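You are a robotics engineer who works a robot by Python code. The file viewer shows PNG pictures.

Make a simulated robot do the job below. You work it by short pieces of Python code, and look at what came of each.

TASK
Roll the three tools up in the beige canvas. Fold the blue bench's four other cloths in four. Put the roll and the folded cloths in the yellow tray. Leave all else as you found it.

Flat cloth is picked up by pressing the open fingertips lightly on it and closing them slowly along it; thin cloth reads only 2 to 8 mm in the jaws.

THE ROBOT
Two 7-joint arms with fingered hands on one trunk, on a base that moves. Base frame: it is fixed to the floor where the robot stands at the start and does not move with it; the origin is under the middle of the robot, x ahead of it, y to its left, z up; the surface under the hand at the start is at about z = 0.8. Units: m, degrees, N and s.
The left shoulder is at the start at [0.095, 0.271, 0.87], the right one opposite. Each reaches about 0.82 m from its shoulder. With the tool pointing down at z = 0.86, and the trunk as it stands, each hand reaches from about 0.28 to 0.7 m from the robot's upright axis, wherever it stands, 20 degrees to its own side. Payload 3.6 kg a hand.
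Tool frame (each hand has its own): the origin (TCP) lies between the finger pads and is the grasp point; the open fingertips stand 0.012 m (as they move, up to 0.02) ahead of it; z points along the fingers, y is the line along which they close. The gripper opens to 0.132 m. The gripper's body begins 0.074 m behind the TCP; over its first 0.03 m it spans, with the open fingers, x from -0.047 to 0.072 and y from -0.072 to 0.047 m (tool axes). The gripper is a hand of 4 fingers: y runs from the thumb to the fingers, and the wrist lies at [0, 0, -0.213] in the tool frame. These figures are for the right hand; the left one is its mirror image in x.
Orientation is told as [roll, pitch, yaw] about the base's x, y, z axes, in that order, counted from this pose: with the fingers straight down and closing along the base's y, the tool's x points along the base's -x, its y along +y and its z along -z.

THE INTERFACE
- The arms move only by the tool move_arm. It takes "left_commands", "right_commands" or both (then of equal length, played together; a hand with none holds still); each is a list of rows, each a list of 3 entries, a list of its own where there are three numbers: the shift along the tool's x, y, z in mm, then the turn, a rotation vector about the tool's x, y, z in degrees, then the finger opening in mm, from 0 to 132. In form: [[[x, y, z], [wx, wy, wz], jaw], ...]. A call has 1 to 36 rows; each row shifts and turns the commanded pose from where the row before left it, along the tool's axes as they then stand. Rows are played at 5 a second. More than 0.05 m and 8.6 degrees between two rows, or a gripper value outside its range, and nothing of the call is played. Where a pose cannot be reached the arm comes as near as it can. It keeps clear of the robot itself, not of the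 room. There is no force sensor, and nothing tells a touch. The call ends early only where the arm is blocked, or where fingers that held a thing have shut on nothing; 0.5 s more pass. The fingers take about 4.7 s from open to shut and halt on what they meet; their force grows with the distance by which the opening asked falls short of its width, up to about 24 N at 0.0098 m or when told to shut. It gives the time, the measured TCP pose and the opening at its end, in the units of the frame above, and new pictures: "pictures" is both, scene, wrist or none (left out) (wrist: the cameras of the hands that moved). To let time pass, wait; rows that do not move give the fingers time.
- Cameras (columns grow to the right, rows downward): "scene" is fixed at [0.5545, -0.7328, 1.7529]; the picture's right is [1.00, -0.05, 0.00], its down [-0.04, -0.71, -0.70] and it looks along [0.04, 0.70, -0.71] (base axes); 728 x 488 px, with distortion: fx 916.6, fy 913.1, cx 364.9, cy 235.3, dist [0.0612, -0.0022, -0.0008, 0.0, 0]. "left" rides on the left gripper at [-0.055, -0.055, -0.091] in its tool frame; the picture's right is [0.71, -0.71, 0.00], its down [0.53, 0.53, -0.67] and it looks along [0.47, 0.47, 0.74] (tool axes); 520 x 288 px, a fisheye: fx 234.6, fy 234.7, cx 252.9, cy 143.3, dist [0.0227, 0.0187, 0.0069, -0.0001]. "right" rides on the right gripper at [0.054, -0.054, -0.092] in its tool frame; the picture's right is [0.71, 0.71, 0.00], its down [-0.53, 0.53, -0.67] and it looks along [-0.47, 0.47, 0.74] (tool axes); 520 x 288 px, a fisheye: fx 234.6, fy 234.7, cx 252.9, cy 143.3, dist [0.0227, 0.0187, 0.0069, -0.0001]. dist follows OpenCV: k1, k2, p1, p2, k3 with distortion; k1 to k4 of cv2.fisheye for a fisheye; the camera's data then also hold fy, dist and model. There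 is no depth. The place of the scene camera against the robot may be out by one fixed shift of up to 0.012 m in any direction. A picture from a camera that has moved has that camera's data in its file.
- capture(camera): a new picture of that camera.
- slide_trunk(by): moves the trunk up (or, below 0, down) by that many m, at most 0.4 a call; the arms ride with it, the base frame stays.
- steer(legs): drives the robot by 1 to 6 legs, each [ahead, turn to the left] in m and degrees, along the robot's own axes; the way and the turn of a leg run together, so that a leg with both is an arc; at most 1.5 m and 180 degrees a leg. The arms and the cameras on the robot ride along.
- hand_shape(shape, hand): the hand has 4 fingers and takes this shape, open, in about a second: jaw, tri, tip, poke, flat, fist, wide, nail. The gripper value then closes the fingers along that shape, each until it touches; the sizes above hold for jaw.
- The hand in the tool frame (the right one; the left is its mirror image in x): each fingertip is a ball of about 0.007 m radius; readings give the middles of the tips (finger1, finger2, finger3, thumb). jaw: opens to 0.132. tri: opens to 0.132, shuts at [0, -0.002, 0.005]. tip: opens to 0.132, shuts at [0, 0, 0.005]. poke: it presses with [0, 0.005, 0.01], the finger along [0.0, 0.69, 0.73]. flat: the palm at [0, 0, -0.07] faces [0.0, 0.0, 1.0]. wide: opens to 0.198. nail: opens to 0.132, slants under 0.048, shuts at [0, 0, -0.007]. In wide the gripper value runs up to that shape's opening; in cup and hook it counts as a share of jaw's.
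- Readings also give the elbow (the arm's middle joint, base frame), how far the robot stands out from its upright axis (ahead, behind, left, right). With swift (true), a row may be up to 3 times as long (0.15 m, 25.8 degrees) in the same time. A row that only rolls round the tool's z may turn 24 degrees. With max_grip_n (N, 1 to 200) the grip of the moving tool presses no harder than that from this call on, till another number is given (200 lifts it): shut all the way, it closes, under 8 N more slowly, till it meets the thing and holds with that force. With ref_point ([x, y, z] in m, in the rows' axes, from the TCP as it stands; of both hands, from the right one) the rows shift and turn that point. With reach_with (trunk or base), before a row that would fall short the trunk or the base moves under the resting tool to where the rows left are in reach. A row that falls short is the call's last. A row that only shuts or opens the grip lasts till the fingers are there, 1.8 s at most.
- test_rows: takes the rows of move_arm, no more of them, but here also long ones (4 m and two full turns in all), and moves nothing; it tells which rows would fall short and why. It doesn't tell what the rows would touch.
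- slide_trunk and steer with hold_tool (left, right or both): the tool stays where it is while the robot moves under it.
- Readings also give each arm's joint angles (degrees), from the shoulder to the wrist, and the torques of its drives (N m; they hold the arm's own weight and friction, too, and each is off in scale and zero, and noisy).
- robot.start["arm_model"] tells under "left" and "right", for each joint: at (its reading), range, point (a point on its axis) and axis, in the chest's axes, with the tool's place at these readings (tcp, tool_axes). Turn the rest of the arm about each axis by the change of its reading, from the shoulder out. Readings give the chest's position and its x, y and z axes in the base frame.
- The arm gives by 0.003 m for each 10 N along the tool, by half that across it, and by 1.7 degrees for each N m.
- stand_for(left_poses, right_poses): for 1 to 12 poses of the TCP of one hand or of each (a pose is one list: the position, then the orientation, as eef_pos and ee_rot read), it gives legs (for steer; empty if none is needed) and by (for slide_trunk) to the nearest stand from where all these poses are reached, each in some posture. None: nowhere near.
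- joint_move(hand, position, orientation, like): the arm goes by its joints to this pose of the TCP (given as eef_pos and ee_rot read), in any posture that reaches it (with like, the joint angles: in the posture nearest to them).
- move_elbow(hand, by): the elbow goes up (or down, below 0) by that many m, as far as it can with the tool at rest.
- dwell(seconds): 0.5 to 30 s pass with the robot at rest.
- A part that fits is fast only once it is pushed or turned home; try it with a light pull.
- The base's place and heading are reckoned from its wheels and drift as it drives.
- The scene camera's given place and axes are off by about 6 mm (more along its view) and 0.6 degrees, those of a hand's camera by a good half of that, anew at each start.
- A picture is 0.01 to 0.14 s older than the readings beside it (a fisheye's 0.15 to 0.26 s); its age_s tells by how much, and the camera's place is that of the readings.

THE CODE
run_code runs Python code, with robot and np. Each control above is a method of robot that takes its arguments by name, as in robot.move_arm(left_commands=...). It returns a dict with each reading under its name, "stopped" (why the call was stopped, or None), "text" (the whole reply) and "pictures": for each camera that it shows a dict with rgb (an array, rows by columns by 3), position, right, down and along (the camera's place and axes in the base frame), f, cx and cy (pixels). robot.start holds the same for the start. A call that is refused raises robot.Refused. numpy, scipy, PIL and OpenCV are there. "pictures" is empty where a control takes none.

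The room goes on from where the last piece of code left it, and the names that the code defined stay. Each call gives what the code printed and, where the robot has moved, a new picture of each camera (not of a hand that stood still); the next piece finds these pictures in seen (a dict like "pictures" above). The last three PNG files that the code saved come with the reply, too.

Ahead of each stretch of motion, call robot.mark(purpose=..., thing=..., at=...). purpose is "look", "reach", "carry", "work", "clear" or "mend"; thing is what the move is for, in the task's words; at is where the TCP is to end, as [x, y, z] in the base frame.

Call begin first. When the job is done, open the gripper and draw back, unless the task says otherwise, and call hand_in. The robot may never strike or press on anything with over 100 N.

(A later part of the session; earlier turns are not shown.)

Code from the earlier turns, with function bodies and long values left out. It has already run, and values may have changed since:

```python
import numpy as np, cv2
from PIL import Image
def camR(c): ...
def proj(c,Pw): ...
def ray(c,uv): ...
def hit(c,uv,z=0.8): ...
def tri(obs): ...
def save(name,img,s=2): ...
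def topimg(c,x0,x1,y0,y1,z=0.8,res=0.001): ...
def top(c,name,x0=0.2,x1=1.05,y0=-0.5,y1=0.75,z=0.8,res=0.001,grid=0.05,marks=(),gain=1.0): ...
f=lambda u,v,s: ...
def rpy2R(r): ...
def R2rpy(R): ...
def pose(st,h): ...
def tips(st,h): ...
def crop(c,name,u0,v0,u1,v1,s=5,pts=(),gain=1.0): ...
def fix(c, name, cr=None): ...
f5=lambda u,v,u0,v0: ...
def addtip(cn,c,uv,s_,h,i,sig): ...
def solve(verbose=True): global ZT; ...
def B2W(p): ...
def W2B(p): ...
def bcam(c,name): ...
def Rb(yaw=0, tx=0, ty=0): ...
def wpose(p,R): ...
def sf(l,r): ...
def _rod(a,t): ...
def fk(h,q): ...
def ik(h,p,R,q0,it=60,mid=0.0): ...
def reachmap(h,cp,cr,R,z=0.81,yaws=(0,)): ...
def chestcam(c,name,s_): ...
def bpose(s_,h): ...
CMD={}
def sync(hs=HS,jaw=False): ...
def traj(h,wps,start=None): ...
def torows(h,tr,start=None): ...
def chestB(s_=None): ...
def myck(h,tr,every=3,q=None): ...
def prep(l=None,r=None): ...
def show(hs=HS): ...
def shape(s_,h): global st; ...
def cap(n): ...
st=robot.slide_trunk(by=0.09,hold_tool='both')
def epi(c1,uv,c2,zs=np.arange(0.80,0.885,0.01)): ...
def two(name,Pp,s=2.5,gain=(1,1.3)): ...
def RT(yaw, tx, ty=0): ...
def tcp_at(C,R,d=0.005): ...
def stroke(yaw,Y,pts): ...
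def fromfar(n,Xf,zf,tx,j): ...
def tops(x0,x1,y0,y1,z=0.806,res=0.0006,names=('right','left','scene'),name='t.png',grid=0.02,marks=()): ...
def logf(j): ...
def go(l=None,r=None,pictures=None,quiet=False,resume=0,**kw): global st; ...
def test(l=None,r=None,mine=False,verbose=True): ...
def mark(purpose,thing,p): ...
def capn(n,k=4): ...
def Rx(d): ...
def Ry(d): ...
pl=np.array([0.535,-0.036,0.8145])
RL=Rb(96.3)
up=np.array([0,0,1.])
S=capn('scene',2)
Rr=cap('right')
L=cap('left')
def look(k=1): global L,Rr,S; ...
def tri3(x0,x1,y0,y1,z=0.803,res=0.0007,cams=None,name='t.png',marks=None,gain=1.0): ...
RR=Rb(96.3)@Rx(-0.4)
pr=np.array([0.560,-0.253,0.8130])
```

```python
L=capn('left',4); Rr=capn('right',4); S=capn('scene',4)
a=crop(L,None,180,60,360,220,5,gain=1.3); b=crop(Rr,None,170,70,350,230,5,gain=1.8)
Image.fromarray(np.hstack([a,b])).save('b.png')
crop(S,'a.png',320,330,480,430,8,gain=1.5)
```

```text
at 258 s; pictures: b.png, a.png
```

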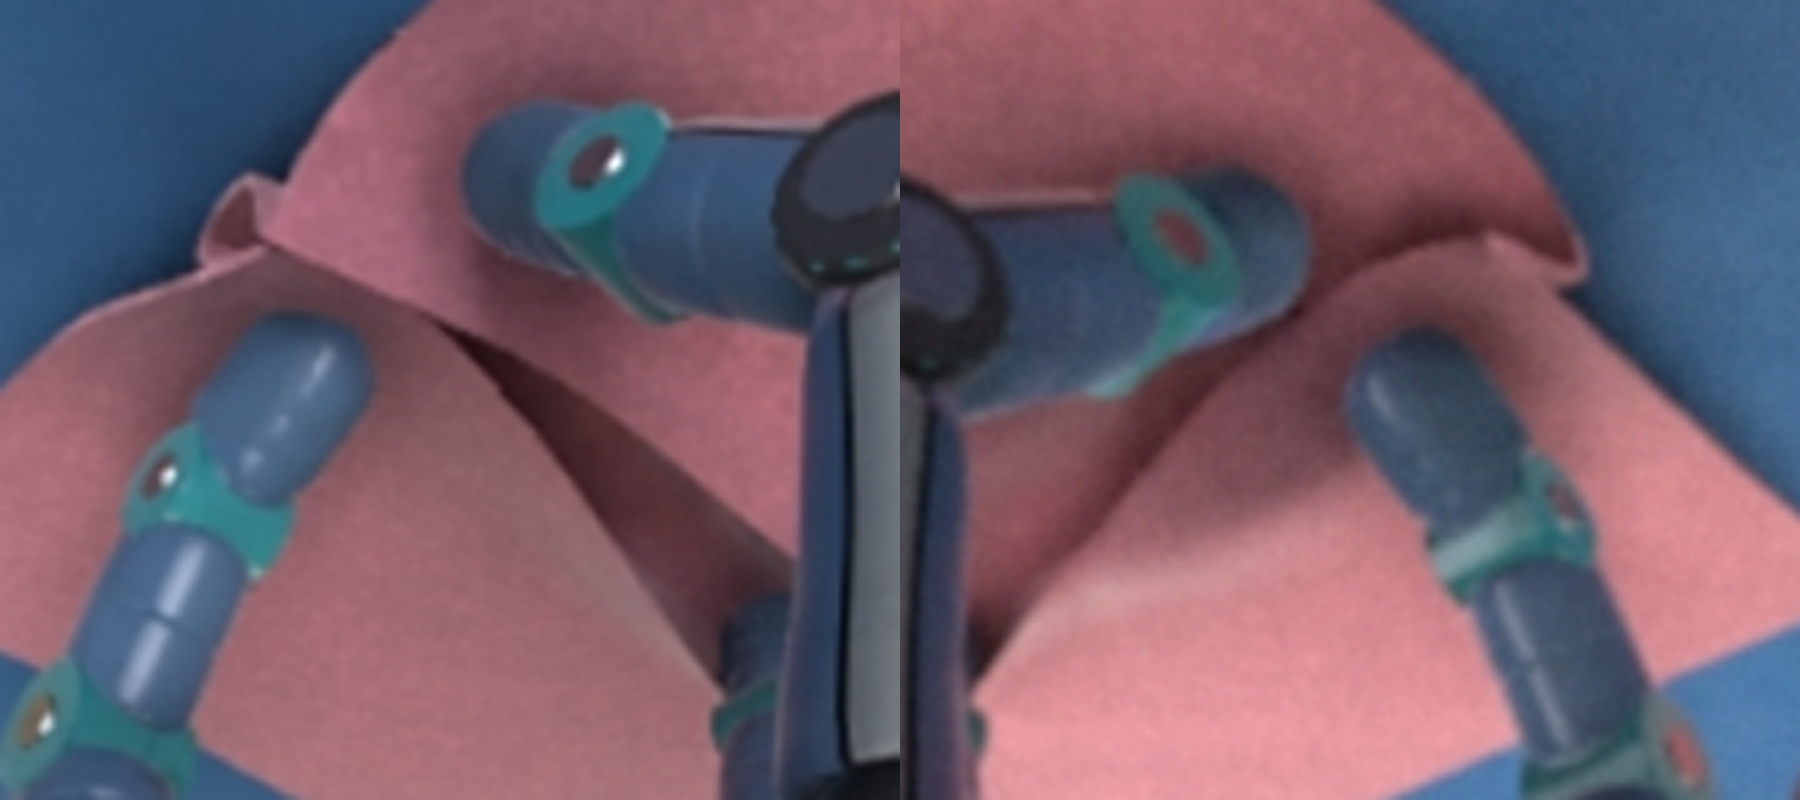

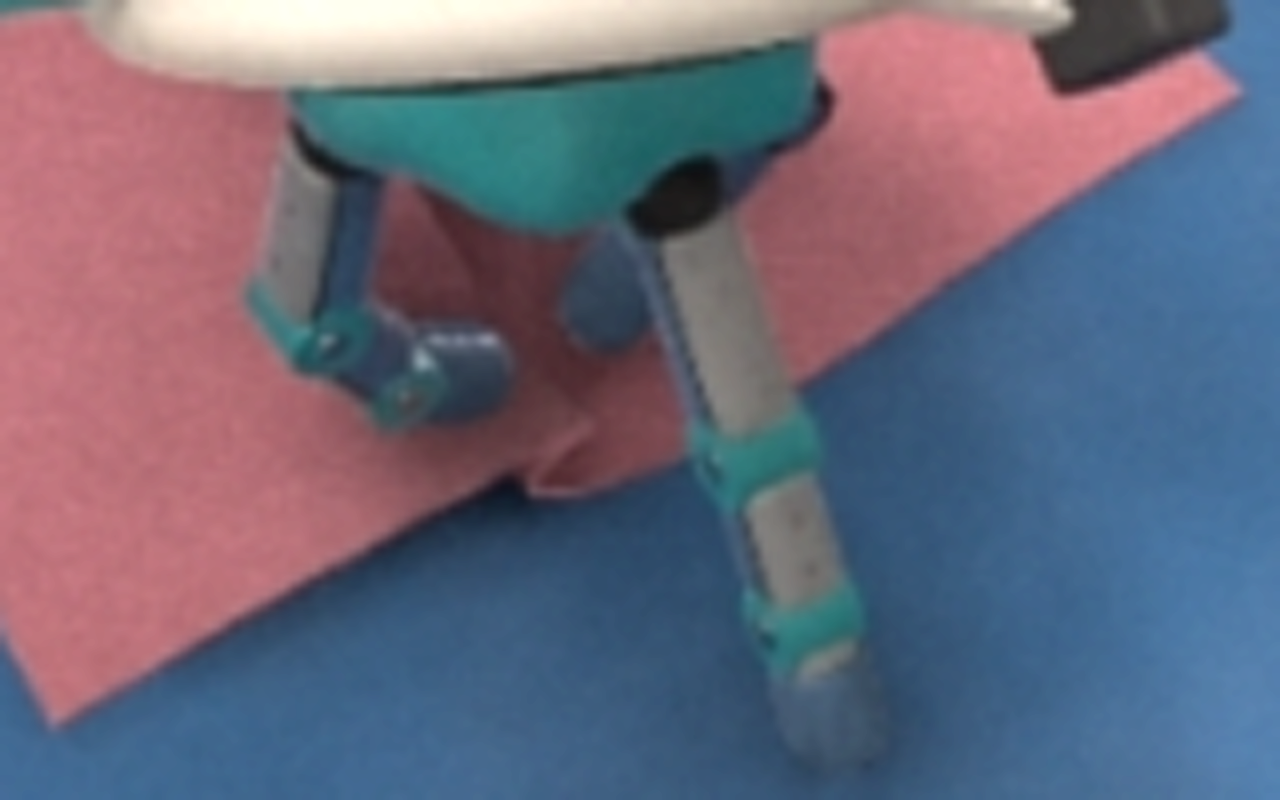

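```python
pl2=pl-0.003*up; pr2=pr-0.003*up
go(l=[(3,pl2,RL,20),(8,pl2,RL,0)],r=[(3,pr2,RR,18),(8,pr2,RR,0)],max_grip_n=8)
print(st['left_fingertips'],st['right_fingertips'])
def zoom(k=3):
    global S,L,Rr
    L=capn('left',k); Rr=capn('right',k); S=capn('scene',k)
    a=crop(L,None,170,50,370,230,4,gain=1.3); b=crop(Rr,None,160,50,360,230,4,gain=1.8)
    Image.fromarray(np.hstack([a,b])).save('b.png')
zoom()
crop(S,'a.png',320,330,480,430,8,gain=1.5)
```

```text
t 261.1
left p [ 0.5361 -0.0357  0.8147] err mm [1.1 0.3 3.2] deg [ 0.2 -0.6 -0.4] w 0.0185 tip q [ 93.  16. -96.  88. -89.  67.  96.] tau [11.08, 1.77, 2.86, -0.53, 0.18, -0.18, 0.06]
right p [ 0.5612 -0.2532  0.8125] err mm [ 1.2 -0.2  2.5] deg [-0.  -0.5 -0.1] w 0.009 tip q [ 100.   55. -122.  111.   93.  -47. -117.] tau [11.0, 2.89, 2.46, 1.55, 0.37, -0.28, -0.1]
[[-0.0756, -0.0004, 0.0047], [0.0, 0.0057, 0.0012], [0.0745, -0.0009, 0.0033], [0.0, -0.0138, 0.0022]] [[0.0749, 0.0001, 0.0039], [-0.0003, 0.0029, 0.0008], [-0.0766, -0.0002, 0.0045], [-0.0004, -0.0073, 0.003]]
at 261 s; pictures: scene, right, left, b.png, a.png
```

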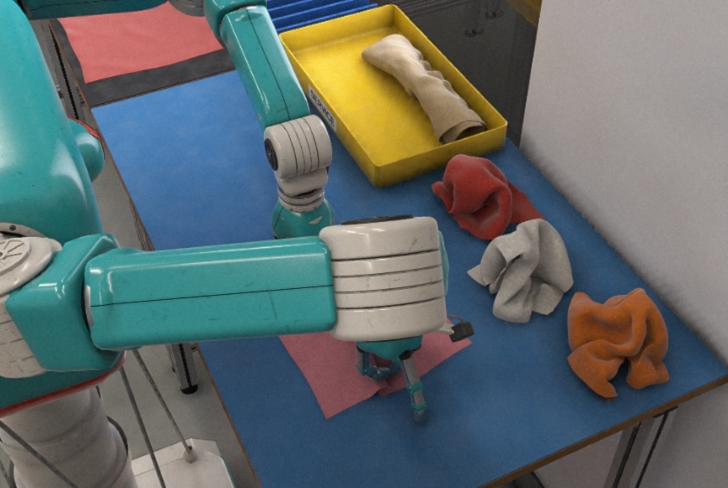

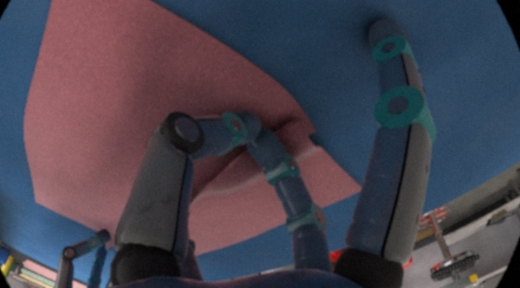

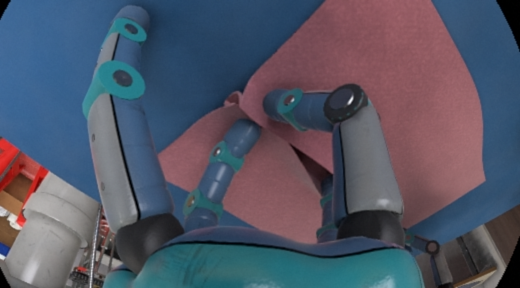

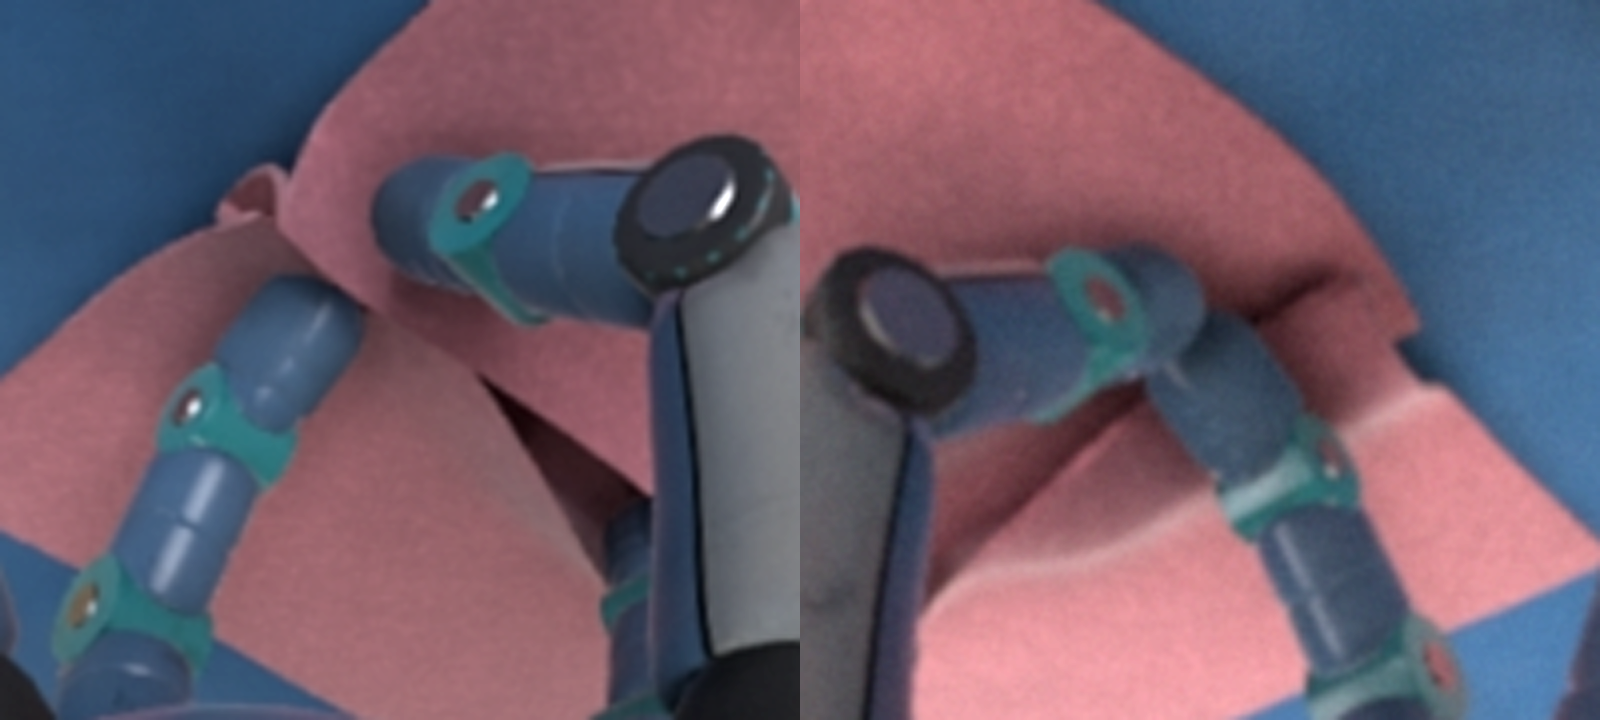

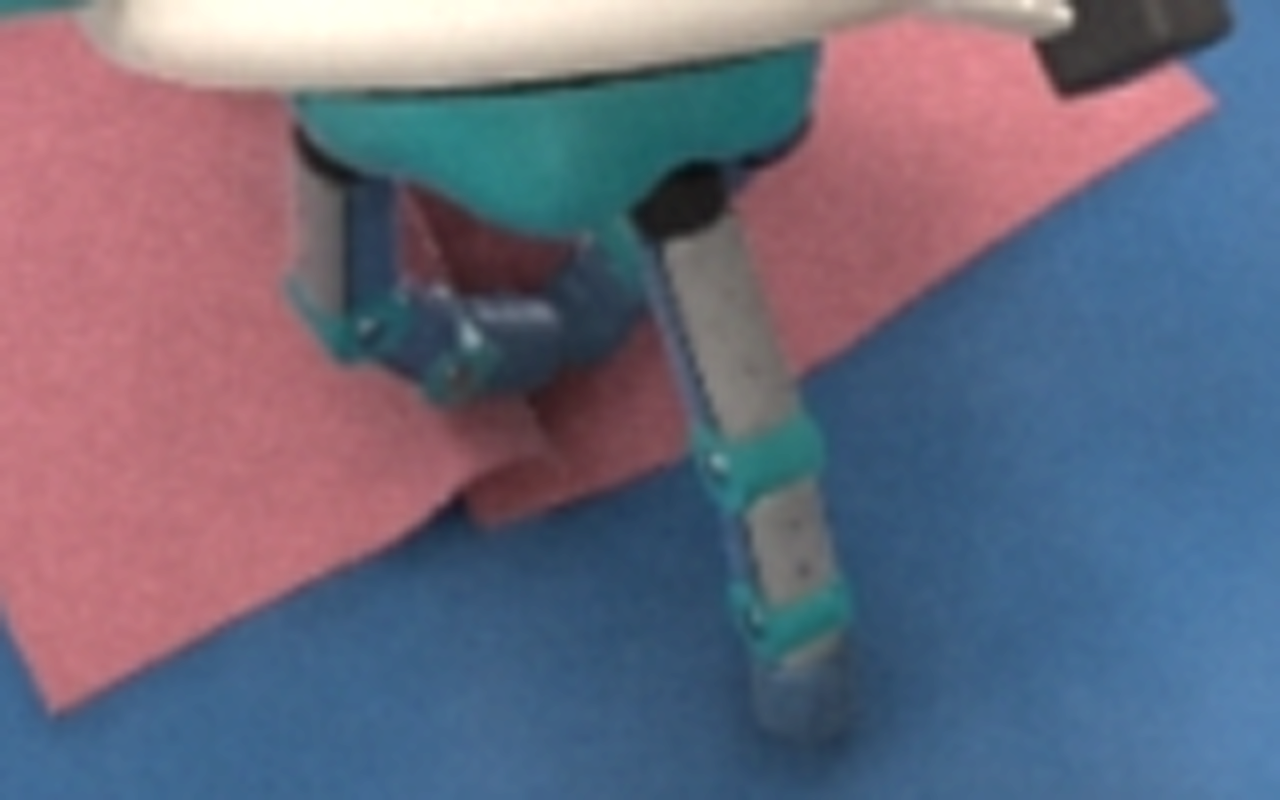

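```python
go(l=[(3,pl2,RL,0)],r=[(3,pr2,RR,0)],max_grip_n=24)
print(st['left_fingertips'],st['right_fingertips'])
go(l=[(6,pl+0.025*up,RL,0)],r=[(6,pr+0.025*up,RR,0)],resume=2)
print(st['left_fingertips'],st['right_fingertips'])
zoom()
crop(S,'a.png',260,300,500,450,5,gain=1.5)
```

```text
t 261.9
left p [ 0.5351 -0.0361  0.8145] err mm [ 0.1 -0.1  3. ] deg [ 0.1 -0.4 -0.4] w 0.0183 tip q [ 93.  16. -96.  88. -89.  67.  96.] tau [11.18, 2.53, 2.89, -1.37, -0.11, -0.15, 0.02]
right p [ 0.5611 -0.2531  0.8124] err mm [ 1.1 -0.1  2.4] deg [-0.  -0.5 -0.1] w 0.0079 tip q [ 100.   55. -122.  111.   93.  -47. -117.] tau [11.21, 2.99, 2.46, 1.12, 0.34, -0.29, -0.13]
[[-0.0765, 0.0, 0.0045], [0.0, 0.0057, 0.0012], [0.0767, 0.0001, 0.0046], [0.0, -0.0107, 0.0022]] [[0.076, 0.0003, 0.004], [-0.0003, 0.0004, 0.0], [-0.0766, -0.0002, 0.0045], [-0.0002, -0.0063, 0.0027]]
STOPPED at 6 of 6 : stopped in row 6 (right hand): the held thing left the tool; the commanded pose is now the measured one
t 264.2
left p [ 0.5355 -0.0357  0.8392] err mm [ 0.5  0.3 -0.3] deg [-0.2 -0.   0.1] w 0.0154 tip q [ 95.  18. -94.  90. -87.  69.  96.] tau [14.19, 3.76, 5.28, -1.21, -0.07, 0.03, 0.08]
right p [ 0.5601 -0.2532  0.8381] err mm [ 0.1 -0.2  0.1] deg [-0.1 -0.2 -0.1] w 0.0 tip q [ 104.   57. -122.  113.   97.  -49. -118.] tau [13.81, 3.8, 4.35, 0.09, -0.02, -0.09, -0.07]
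[[-0.0761, -0.0006, 0.0036], [0.0002, 0.0047, 0.0008], [0.0767, 0.0001, 0.0046], [-0.0002, -0.0077, 0.0014]] [[0.0873, 0.0003, -0.0018], [0.0005, 0.0048, 0.0054], [-0.0858, -0.0006, -0.0018], [0.0003, -0.0047, 0.005]]
at 264 s; pictures: scene, right, left, b.png, a.png
```

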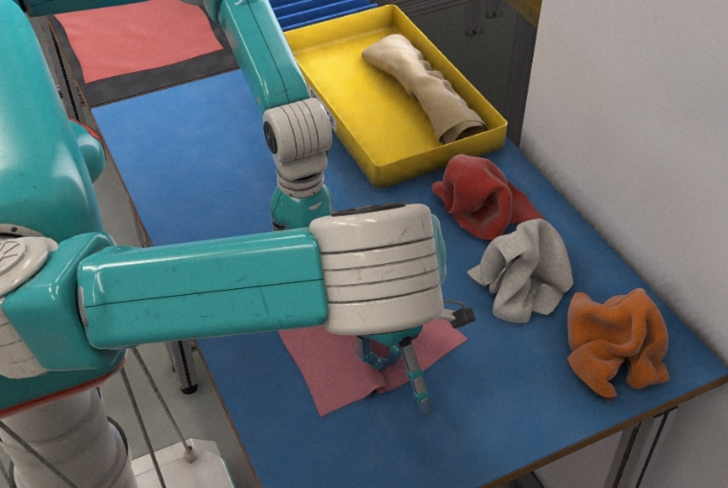

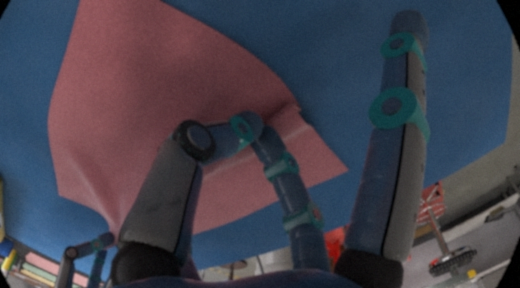

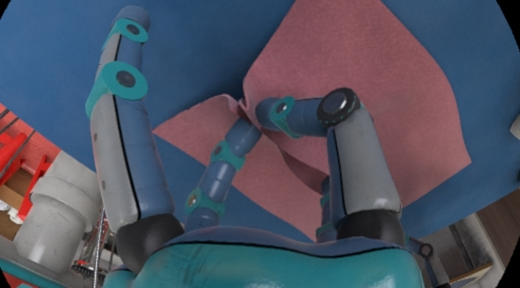

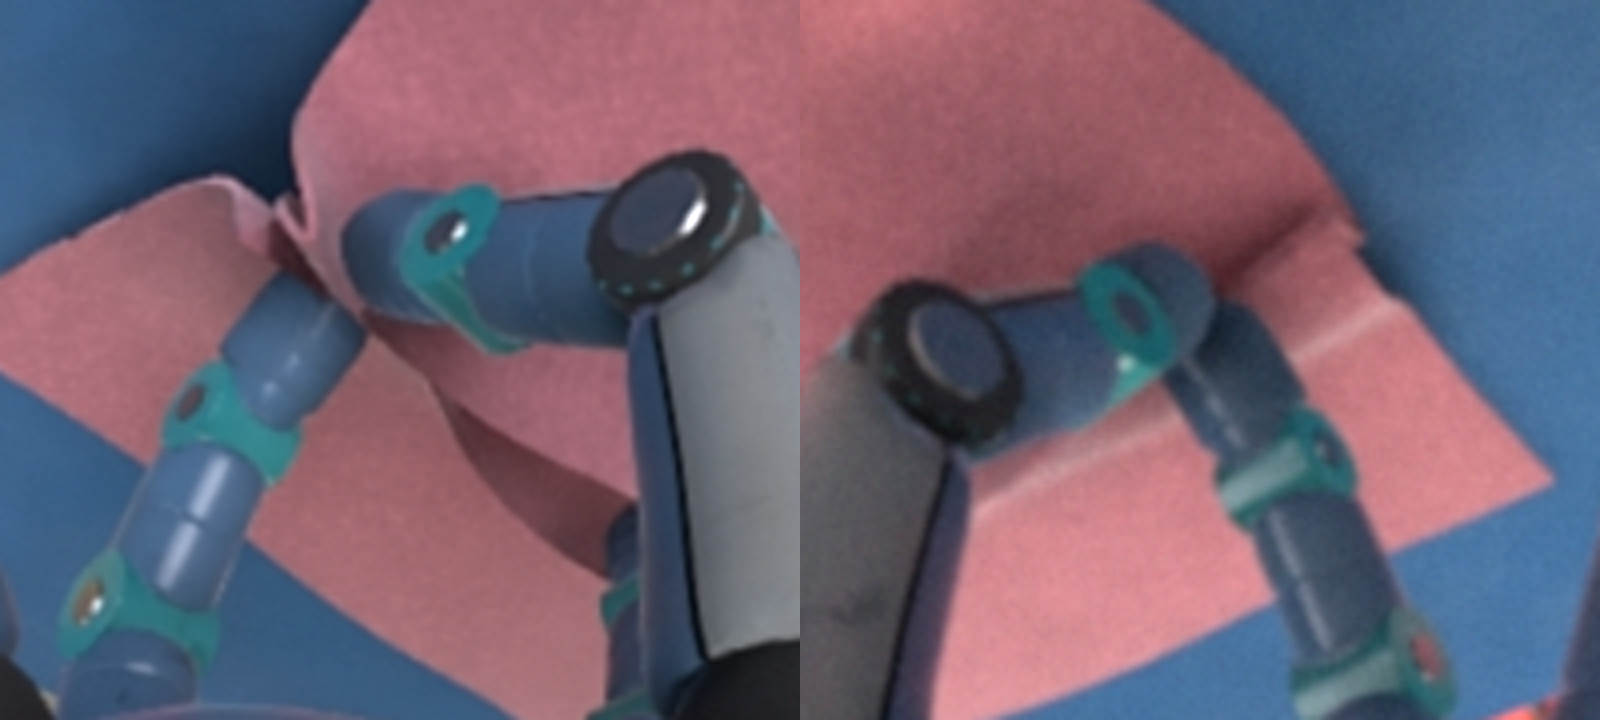

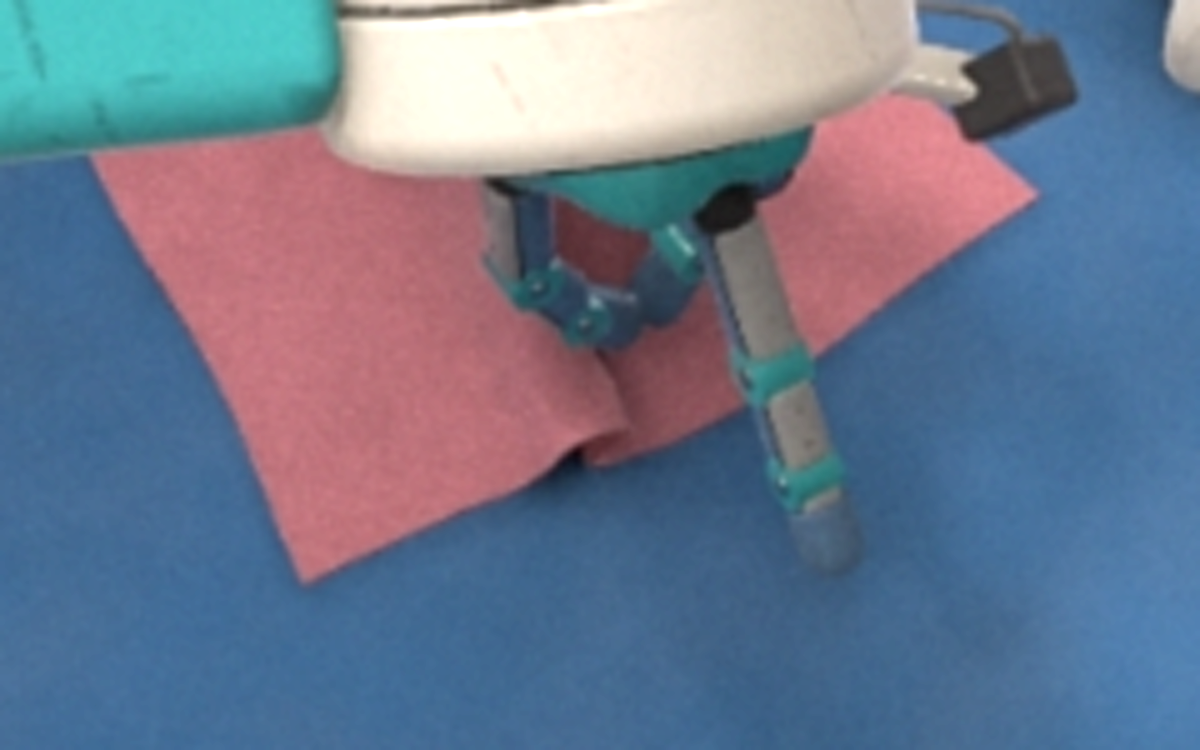

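```python
tri3(0.44,0.70,-0.31,-0.15,z=0.805,res=0.0004,cams=(S,Rr),gain=1.4)
for uv in [(321,416.5),(467.5,339),(385.5,386),(377.5,392.5),(368,394.5)]: print(np.round(hit(S,uv,0.803),4),np.round(hit(S,uv,0.815),4))
print(tri([(S,(385.3,385.5)),(Rr,(160+(1335-800)/4,50+207/4))]))
print(tri([(S,(377.5,392.5)),(Rr,(160+(1362-800)/4,50+242/4))]))
print(tri([(S,(321,416.5)),(Rr,(160+(1555-800)/4,50+480/4))]))
```

```text
[ 0.4568 -0.2755  0.803 ] [ 0.4541 -0.2831  0.815 ]
[ 0.6776 -0.2463  0.803 ] [ 0.672  -0.2543  0.815 ]
[ 0.5476 -0.2683  0.803 ] [ 0.5437 -0.276   0.815 ]
[ 0.5343 -0.2729  0.803 ] [ 0.5305 -0.2805  0.815 ]
[ 0.5223 -0.2706  0.803 ] [ 0.5187 -0.2783  0.815 ]
(array([ 0.5465, -0.2717,  0.8075]), [0.0012666613143659127, 0.0012671267705475628])
(array([ 0.535 , -0.2713,  0.8007]), [0.0001154752771557545, 0.00012030053732820619])
(array([ 0.4574, -0.2738,  0.8007]), [0.00023538407355795134, 0.0002374897951413628])
at 264 s; pictures: t.png
```

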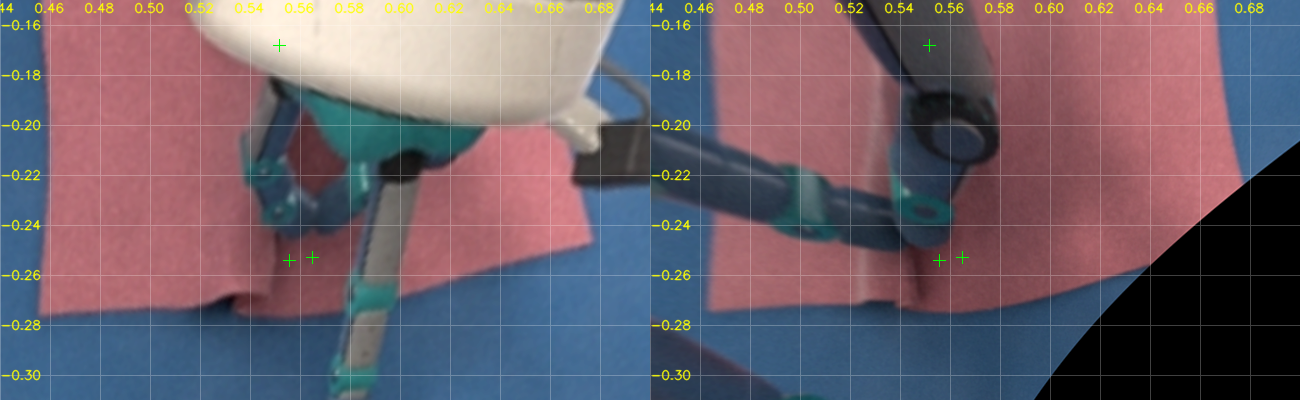

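```python
e=np.array([np.cos(np.radians(6.3)),np.sin(np.radians(6.3)),0])
RR=Rb(96.3)@Rx(0.4)
c0=np.array([0.555,-0.2525,0.8140])
mark('mend','the pink cloth',c0-0.020*e)
go(r=[(4,c0+0.010*up,RR,28),(3,c0,RR,28)],max_grip_n=24)
print(st['right_fingertips'])
go(r=[(10,c0-0.020*e,RR,68)],resume=2)
print(st['right_fingertips'])
zoom(); tri3(0.40,0.70,-0.31,-0.15,z=0.803,res=0.0004,cams=(S,Rr),gain=1.4)
```

```text
t 266.2
right p [ 0.5542 -0.2526  0.8152] err mm [-0.8 -0.1  1.2] deg [-0.1 -0.  -0. ] w 0.029 tip q [ 102.   56. -123.  113.   92.  -46. -115.] tau [12.57, 3.25, 4.2, -0.31, -0.06, 0.32, -0.15]
[[0.0939, 0.0004, -0.0073], [0.0006, 0.0213, 0.0049], [-0.0956, -0.0001, -0.0092], [-0.0004, -0.0212, 0.0049]]
t 268.7
right p [ 0.5349 -0.2551  0.8141] err mm [-0.2 -0.4  0.1] deg [-0.   0.1 -0. ] w 0.068 tip q [ 102.   57. -124.  118.   88.  -46. -111.] tau [12.18, 2.98, 3.44, 0.23, -0.25, 0.21, -0.13]
[[0.0939, 0.0004, -0.0073], [-0.0003, 0.0431, 0.0055], [-0.0964, -0.0002, -0.0092], [-0.0002, -0.0386, 0.0052]]
at 269 s; pictures: scene, right, b.png, t.png
```

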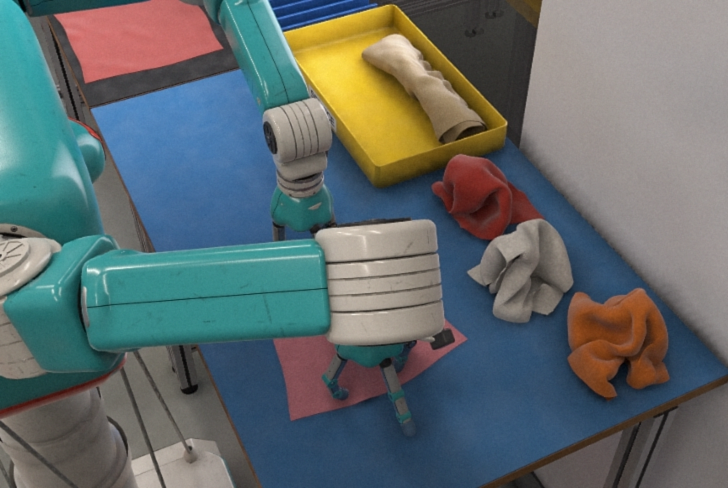

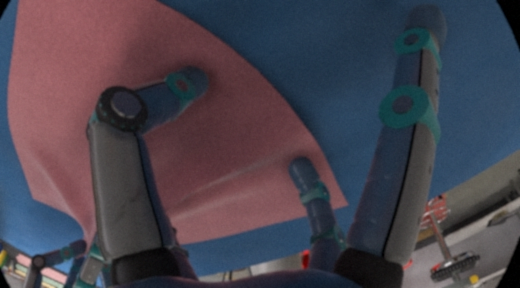

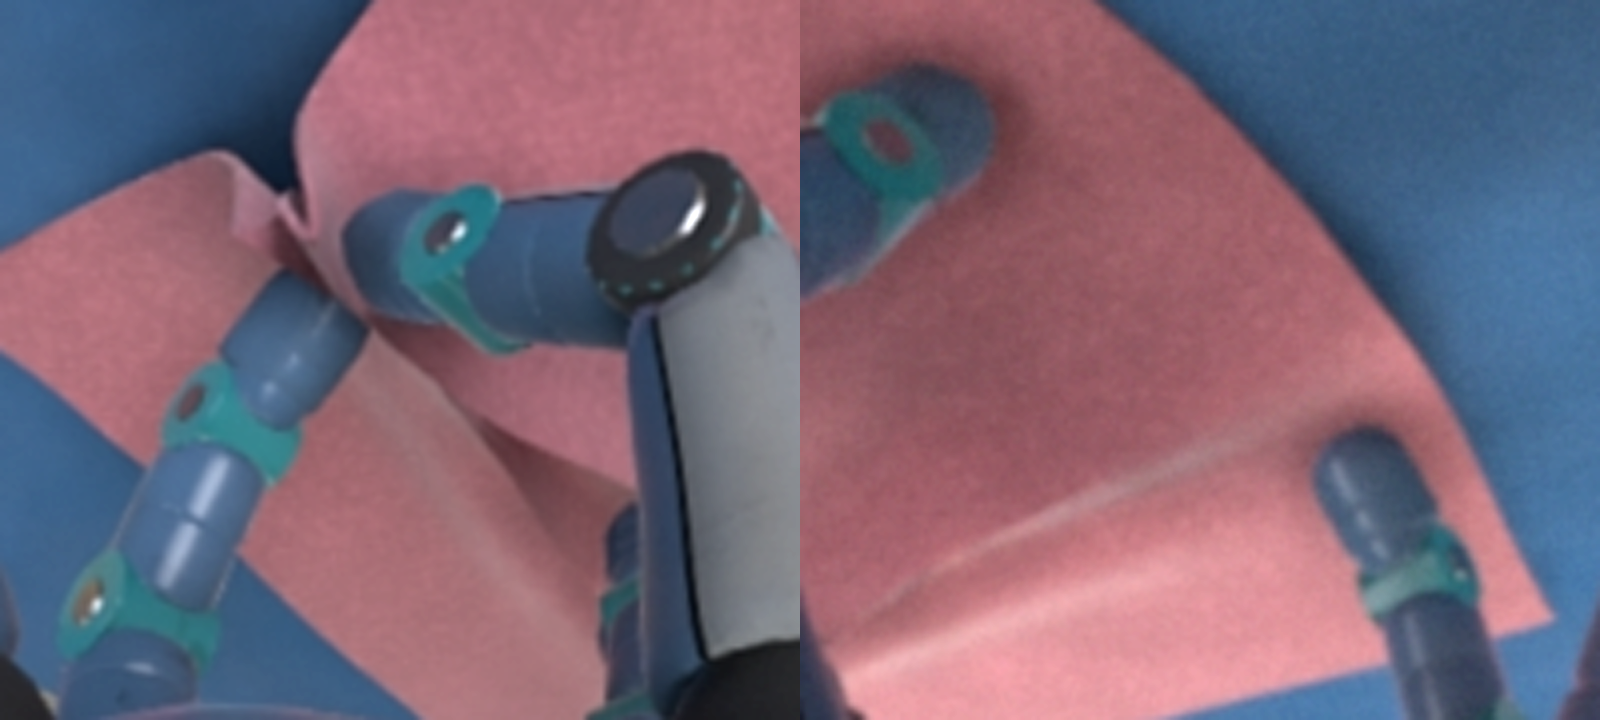

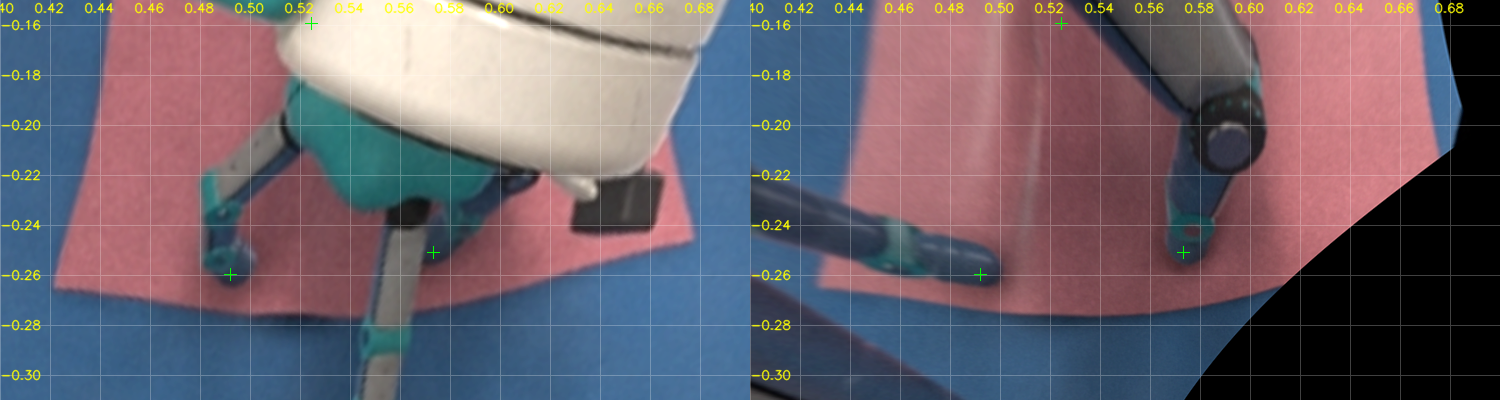

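```python
c1=np.array([0.551,-0.258,0.8141]); RR=Rb(95)@Rx(0.3)
mark('mend','the pink cloth',c1)
go(r=[(2,CMD['right'][0]+0.007*up,RR,68),(6,c1+0.007*up,RR,42),(3,c1,RR,42)],max_grip_n=24)
print(st['right_fingertips'])
go(r=[(12,c1,RR,20)],max_grip_n=6,resume=2)
print(st['right_fingertips'])
zoom(); crop(S,'a.png',280,330,480,440,7,gain=1.5)
```

```text
t 272.1
right p [ 0.5509 -0.2576  0.8148] err mm [-0.1  0.4  0.7] deg [-0.   0.   0.3] w 0.0411 tip q [ 102.   56. -123.  114.   92.  -46. -114.] tau [12.9, 3.04, 3.52, 0.26, -0.09, 0.07, -0.07]
[[0.0932, 0.001, -0.0055], [0.0003, 0.0266, 0.0053], [-0.0964, -0.0002, -0.0092], [0.0001, -0.0268, 0.0047]]
t 275.3
right p [ 0.5512 -0.2575  0.814 ] err mm [ 0.2  0.5 -0.1] deg [-0.   0.   0.3] w 0.0191 tip q [ 102.   56. -123.  114.   92.  -46. -114.] tau [13.34, 3.33, 4.0, 0.11, -0.1, 0.0, -0.1]
[[0.0813, -0.0002, 0.001], [0.0009, 0.0093, 0.003], [-0.0837, 0.0001, 0.0005], [-0.0002, -0.0137, 0.0026]]
at 276 s; pictures: scene, right, b.png, a.png
```

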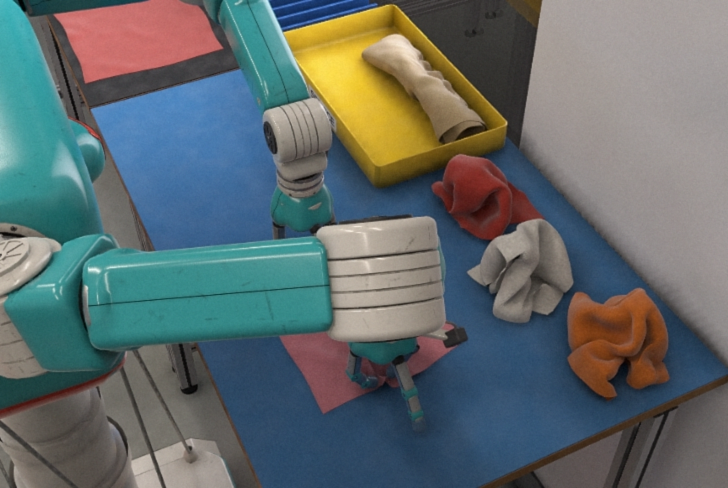

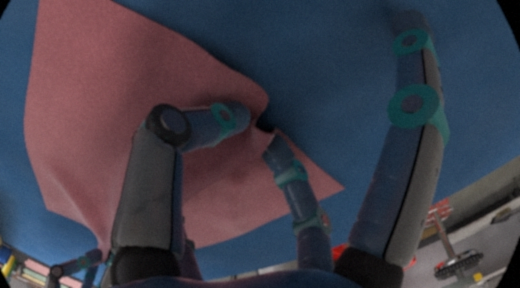

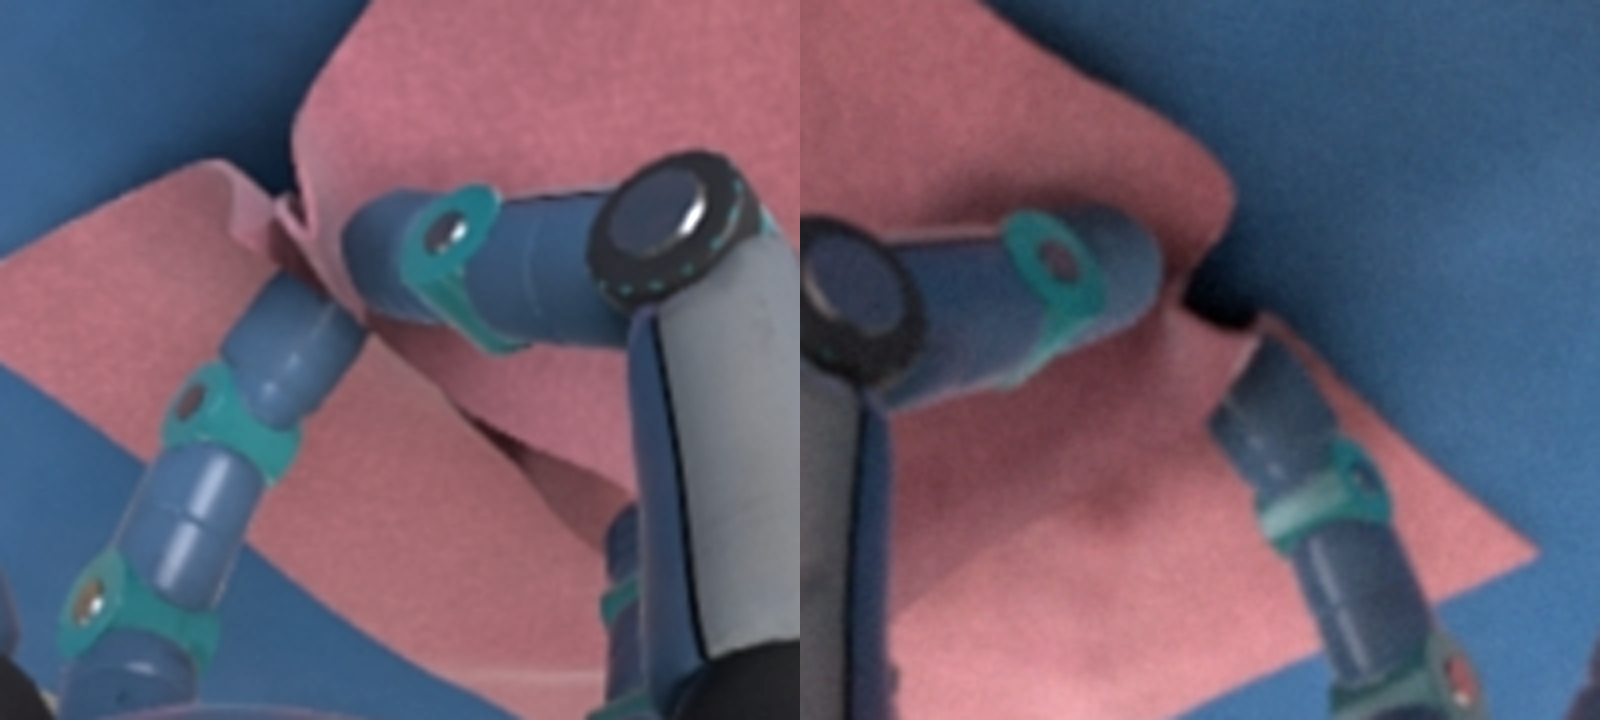

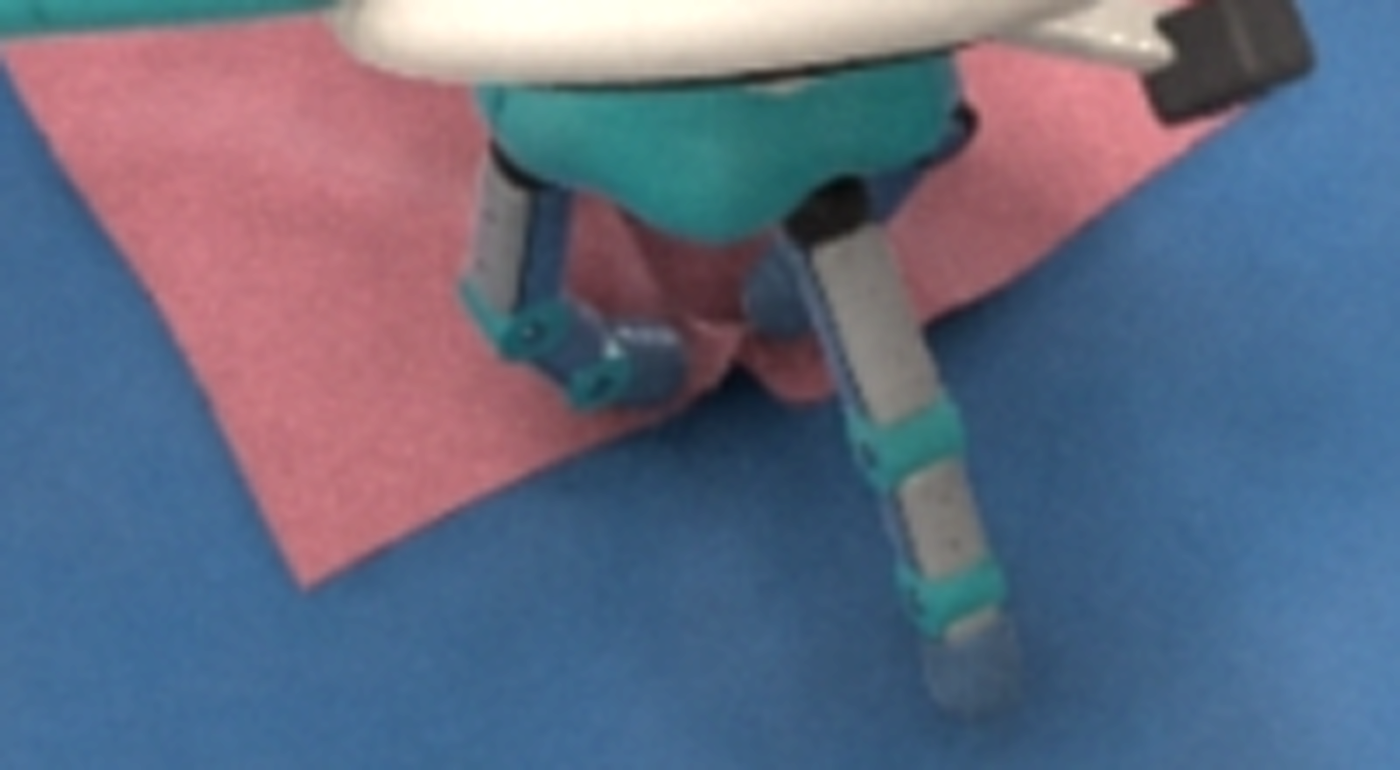

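```python
print([np.round(hit(S,uv,0.803),4) for uv in [(323.5,414),(458,340)]])
c2=c1-0.0015*up
go(r=[(2,c2,RR,16),(6,c2,RR,0)],max_grip_n=8,resume=2)
go(r=[(2,c2,RR,0)],max_grip_n=24,resume=2)
print(st['right_fingertips'])
go(r=[(6,c1+0.025*up,RR,0)],resume=2)
print(st['right_fingertips'])
zoom(); crop(S,'a.png',260,300,500,450,5,gain=1.5)
```

```text
[array([ 0.461 , -0.2735,  0.803 ]), array([ 0.6655, -0.2425,  0.803 ])]
t 277.9
right p [ 0.5512 -0.2581  0.813 ] err mm [ 0.2 -0.1  0.4] deg [-0.   0.   0.3] w 0.0136 tip q [ 101.   56. -123.  114.   91.  -45. -114.] tau [13.09, 3.65, 3.8, 0.13, -0.16, -0.09, -0.1]
t 279.0
right p [ 0.5513 -0.2581  0.813 ] err mm [ 0.3 -0.1  0.4] deg [ 0.  -0.1  0.2] w 0.0139 tip q [ 101.   56. -123.  114.   91.  -45. -114.] tau [13.11, 3.29, 3.36, -0.01, -0.1, -0.13, -0.13]
[[0.0759, 0.0003, 0.0036], [0.0002, 0.0045, 0.0009], [-0.0764, -0.0004, 0.0031], [0.0004, -0.0081, 0.001]]
t 280.7
right p [ 0.5506 -0.2574  0.8393] err mm [-0.4  0.6  0.2] deg [-0.   0.   0.3] w 0.0139 tip q [ 104.   59. -122.  116.   94.  -48. -116.] tau [13.31, 3.54, 4.09, 0.1, -0.05, -0.09, -0.13]
[[0.0748, 0.0004, 0.0041], [0.0002, 0.0045, 0.0009], [-0.0749, 0.0007, 0.0039], [0.0004, -0.0081, 0.001]]
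at 281 s; pictures: scene, right, b.png, a.png
```

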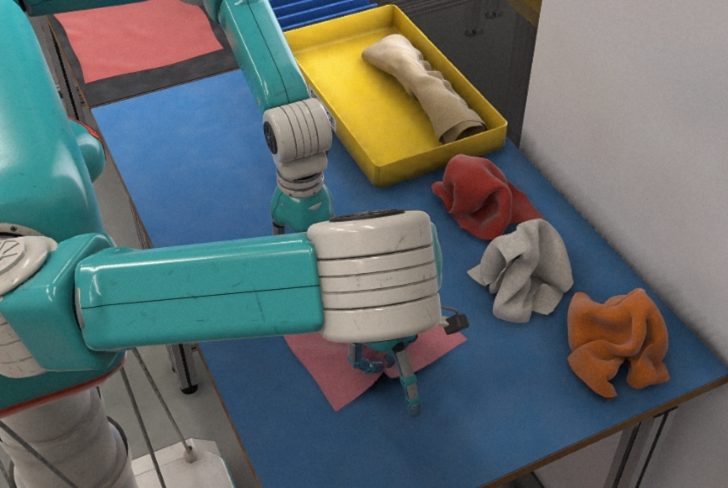

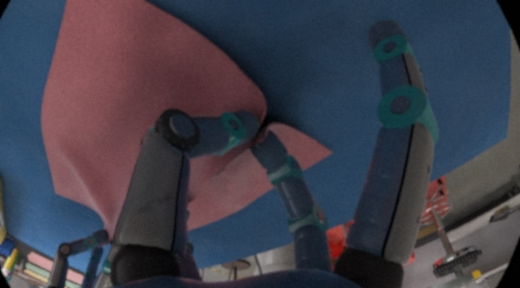

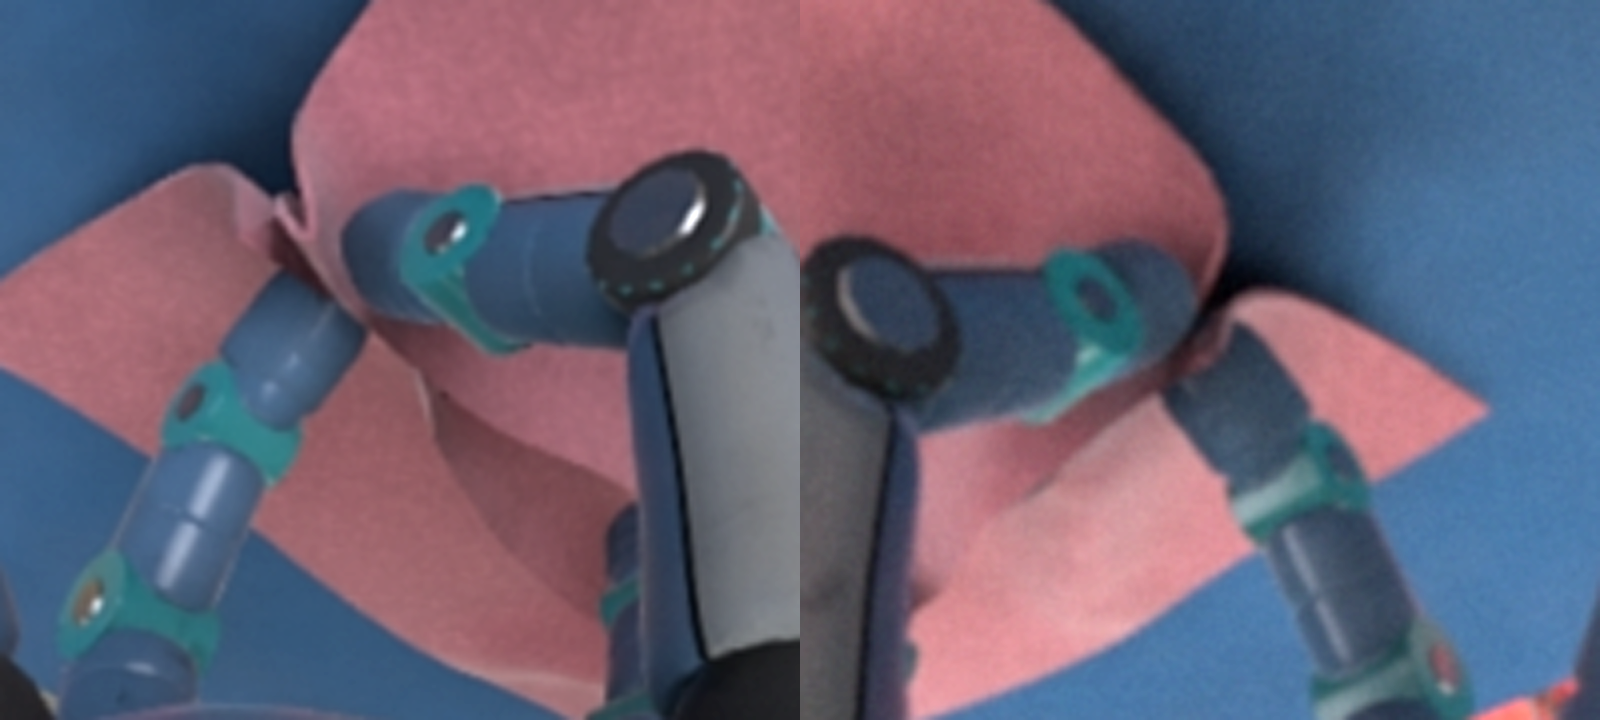

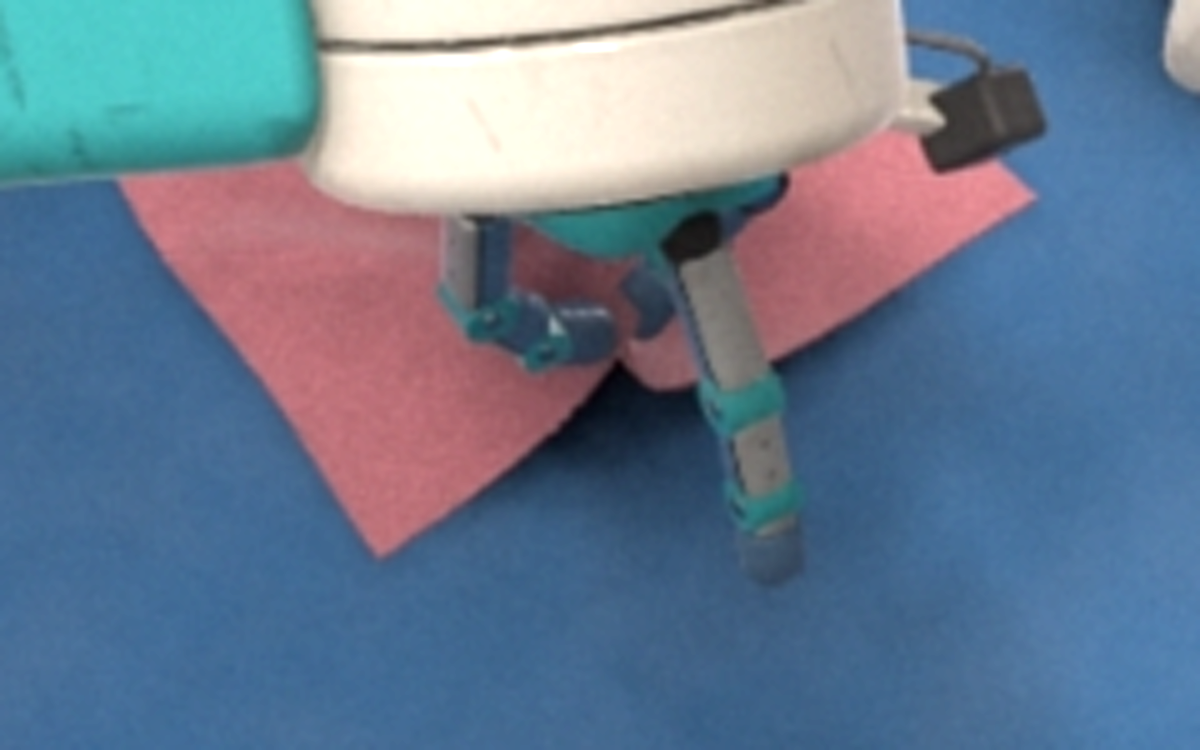

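```python
yl,yr=0.030,-0.195
wl=[(5,[0.530,-0.018,0.89],Rb(94,0,-6),0),(7,[0.478,yl,0.948],Rb(90,0,-15),0)]
wr=[(5,[0.540,-0.242,0.89],Rb(93,0,6),0),(7,[0.478,yr,0.948],Rb(90,0,15),0)]
t_=test(l=wl,r=wr)
assert 'every row is in reach' in t_
mark('work','the pink cloth (first fold)',[0.478,yl,0.948])
go(l=wl,r=wr)
look(2)
```

```text
left rows 12 max step 16.0 mm 1.5 deg
right rows 12 max step 16.9 mm 1.5 deg
every row is in reach
left fingertips at the last pose, as now bent (base frame): [[0.405, 0.274, 0.924], [0.427, 0.205, 0.947], [0.46, 0.138, 0.964], [0.439, 0.21, 0.947]]
right fingertips at the last pose, as now bent (base frame): [[0.542, -0.068, 0.925], [0.511, -0.003, 0.947], [0.488, 0.067, 0.964], [0.523, 0.002, 0.946]]
t 283.6
left p [0.478  0.03   0.9482] err mm [-0.   0.   0.2] deg [-0.1  0.2  0.1] w 0.0154 tip q [ 97.  45. -83. 123. -85.  63.  97.] tau [13.42, 2.56, 5.38, -1.83, 0.01, -0.07, 0.01]
right p [ 0.4778 -0.1946  0.9482] err mm [-0.2  0.4  0.2] deg [-0.1 -0.2  0.1] w 0.0139 tip q [ 116.   72. -114.  135.  105.  -46. -107.] tau [10.74, 1.4, 4.33, -0.63, 0.04, 0.07, -0.16]
at 284 s; pictures: scene, right, left, b.png
```

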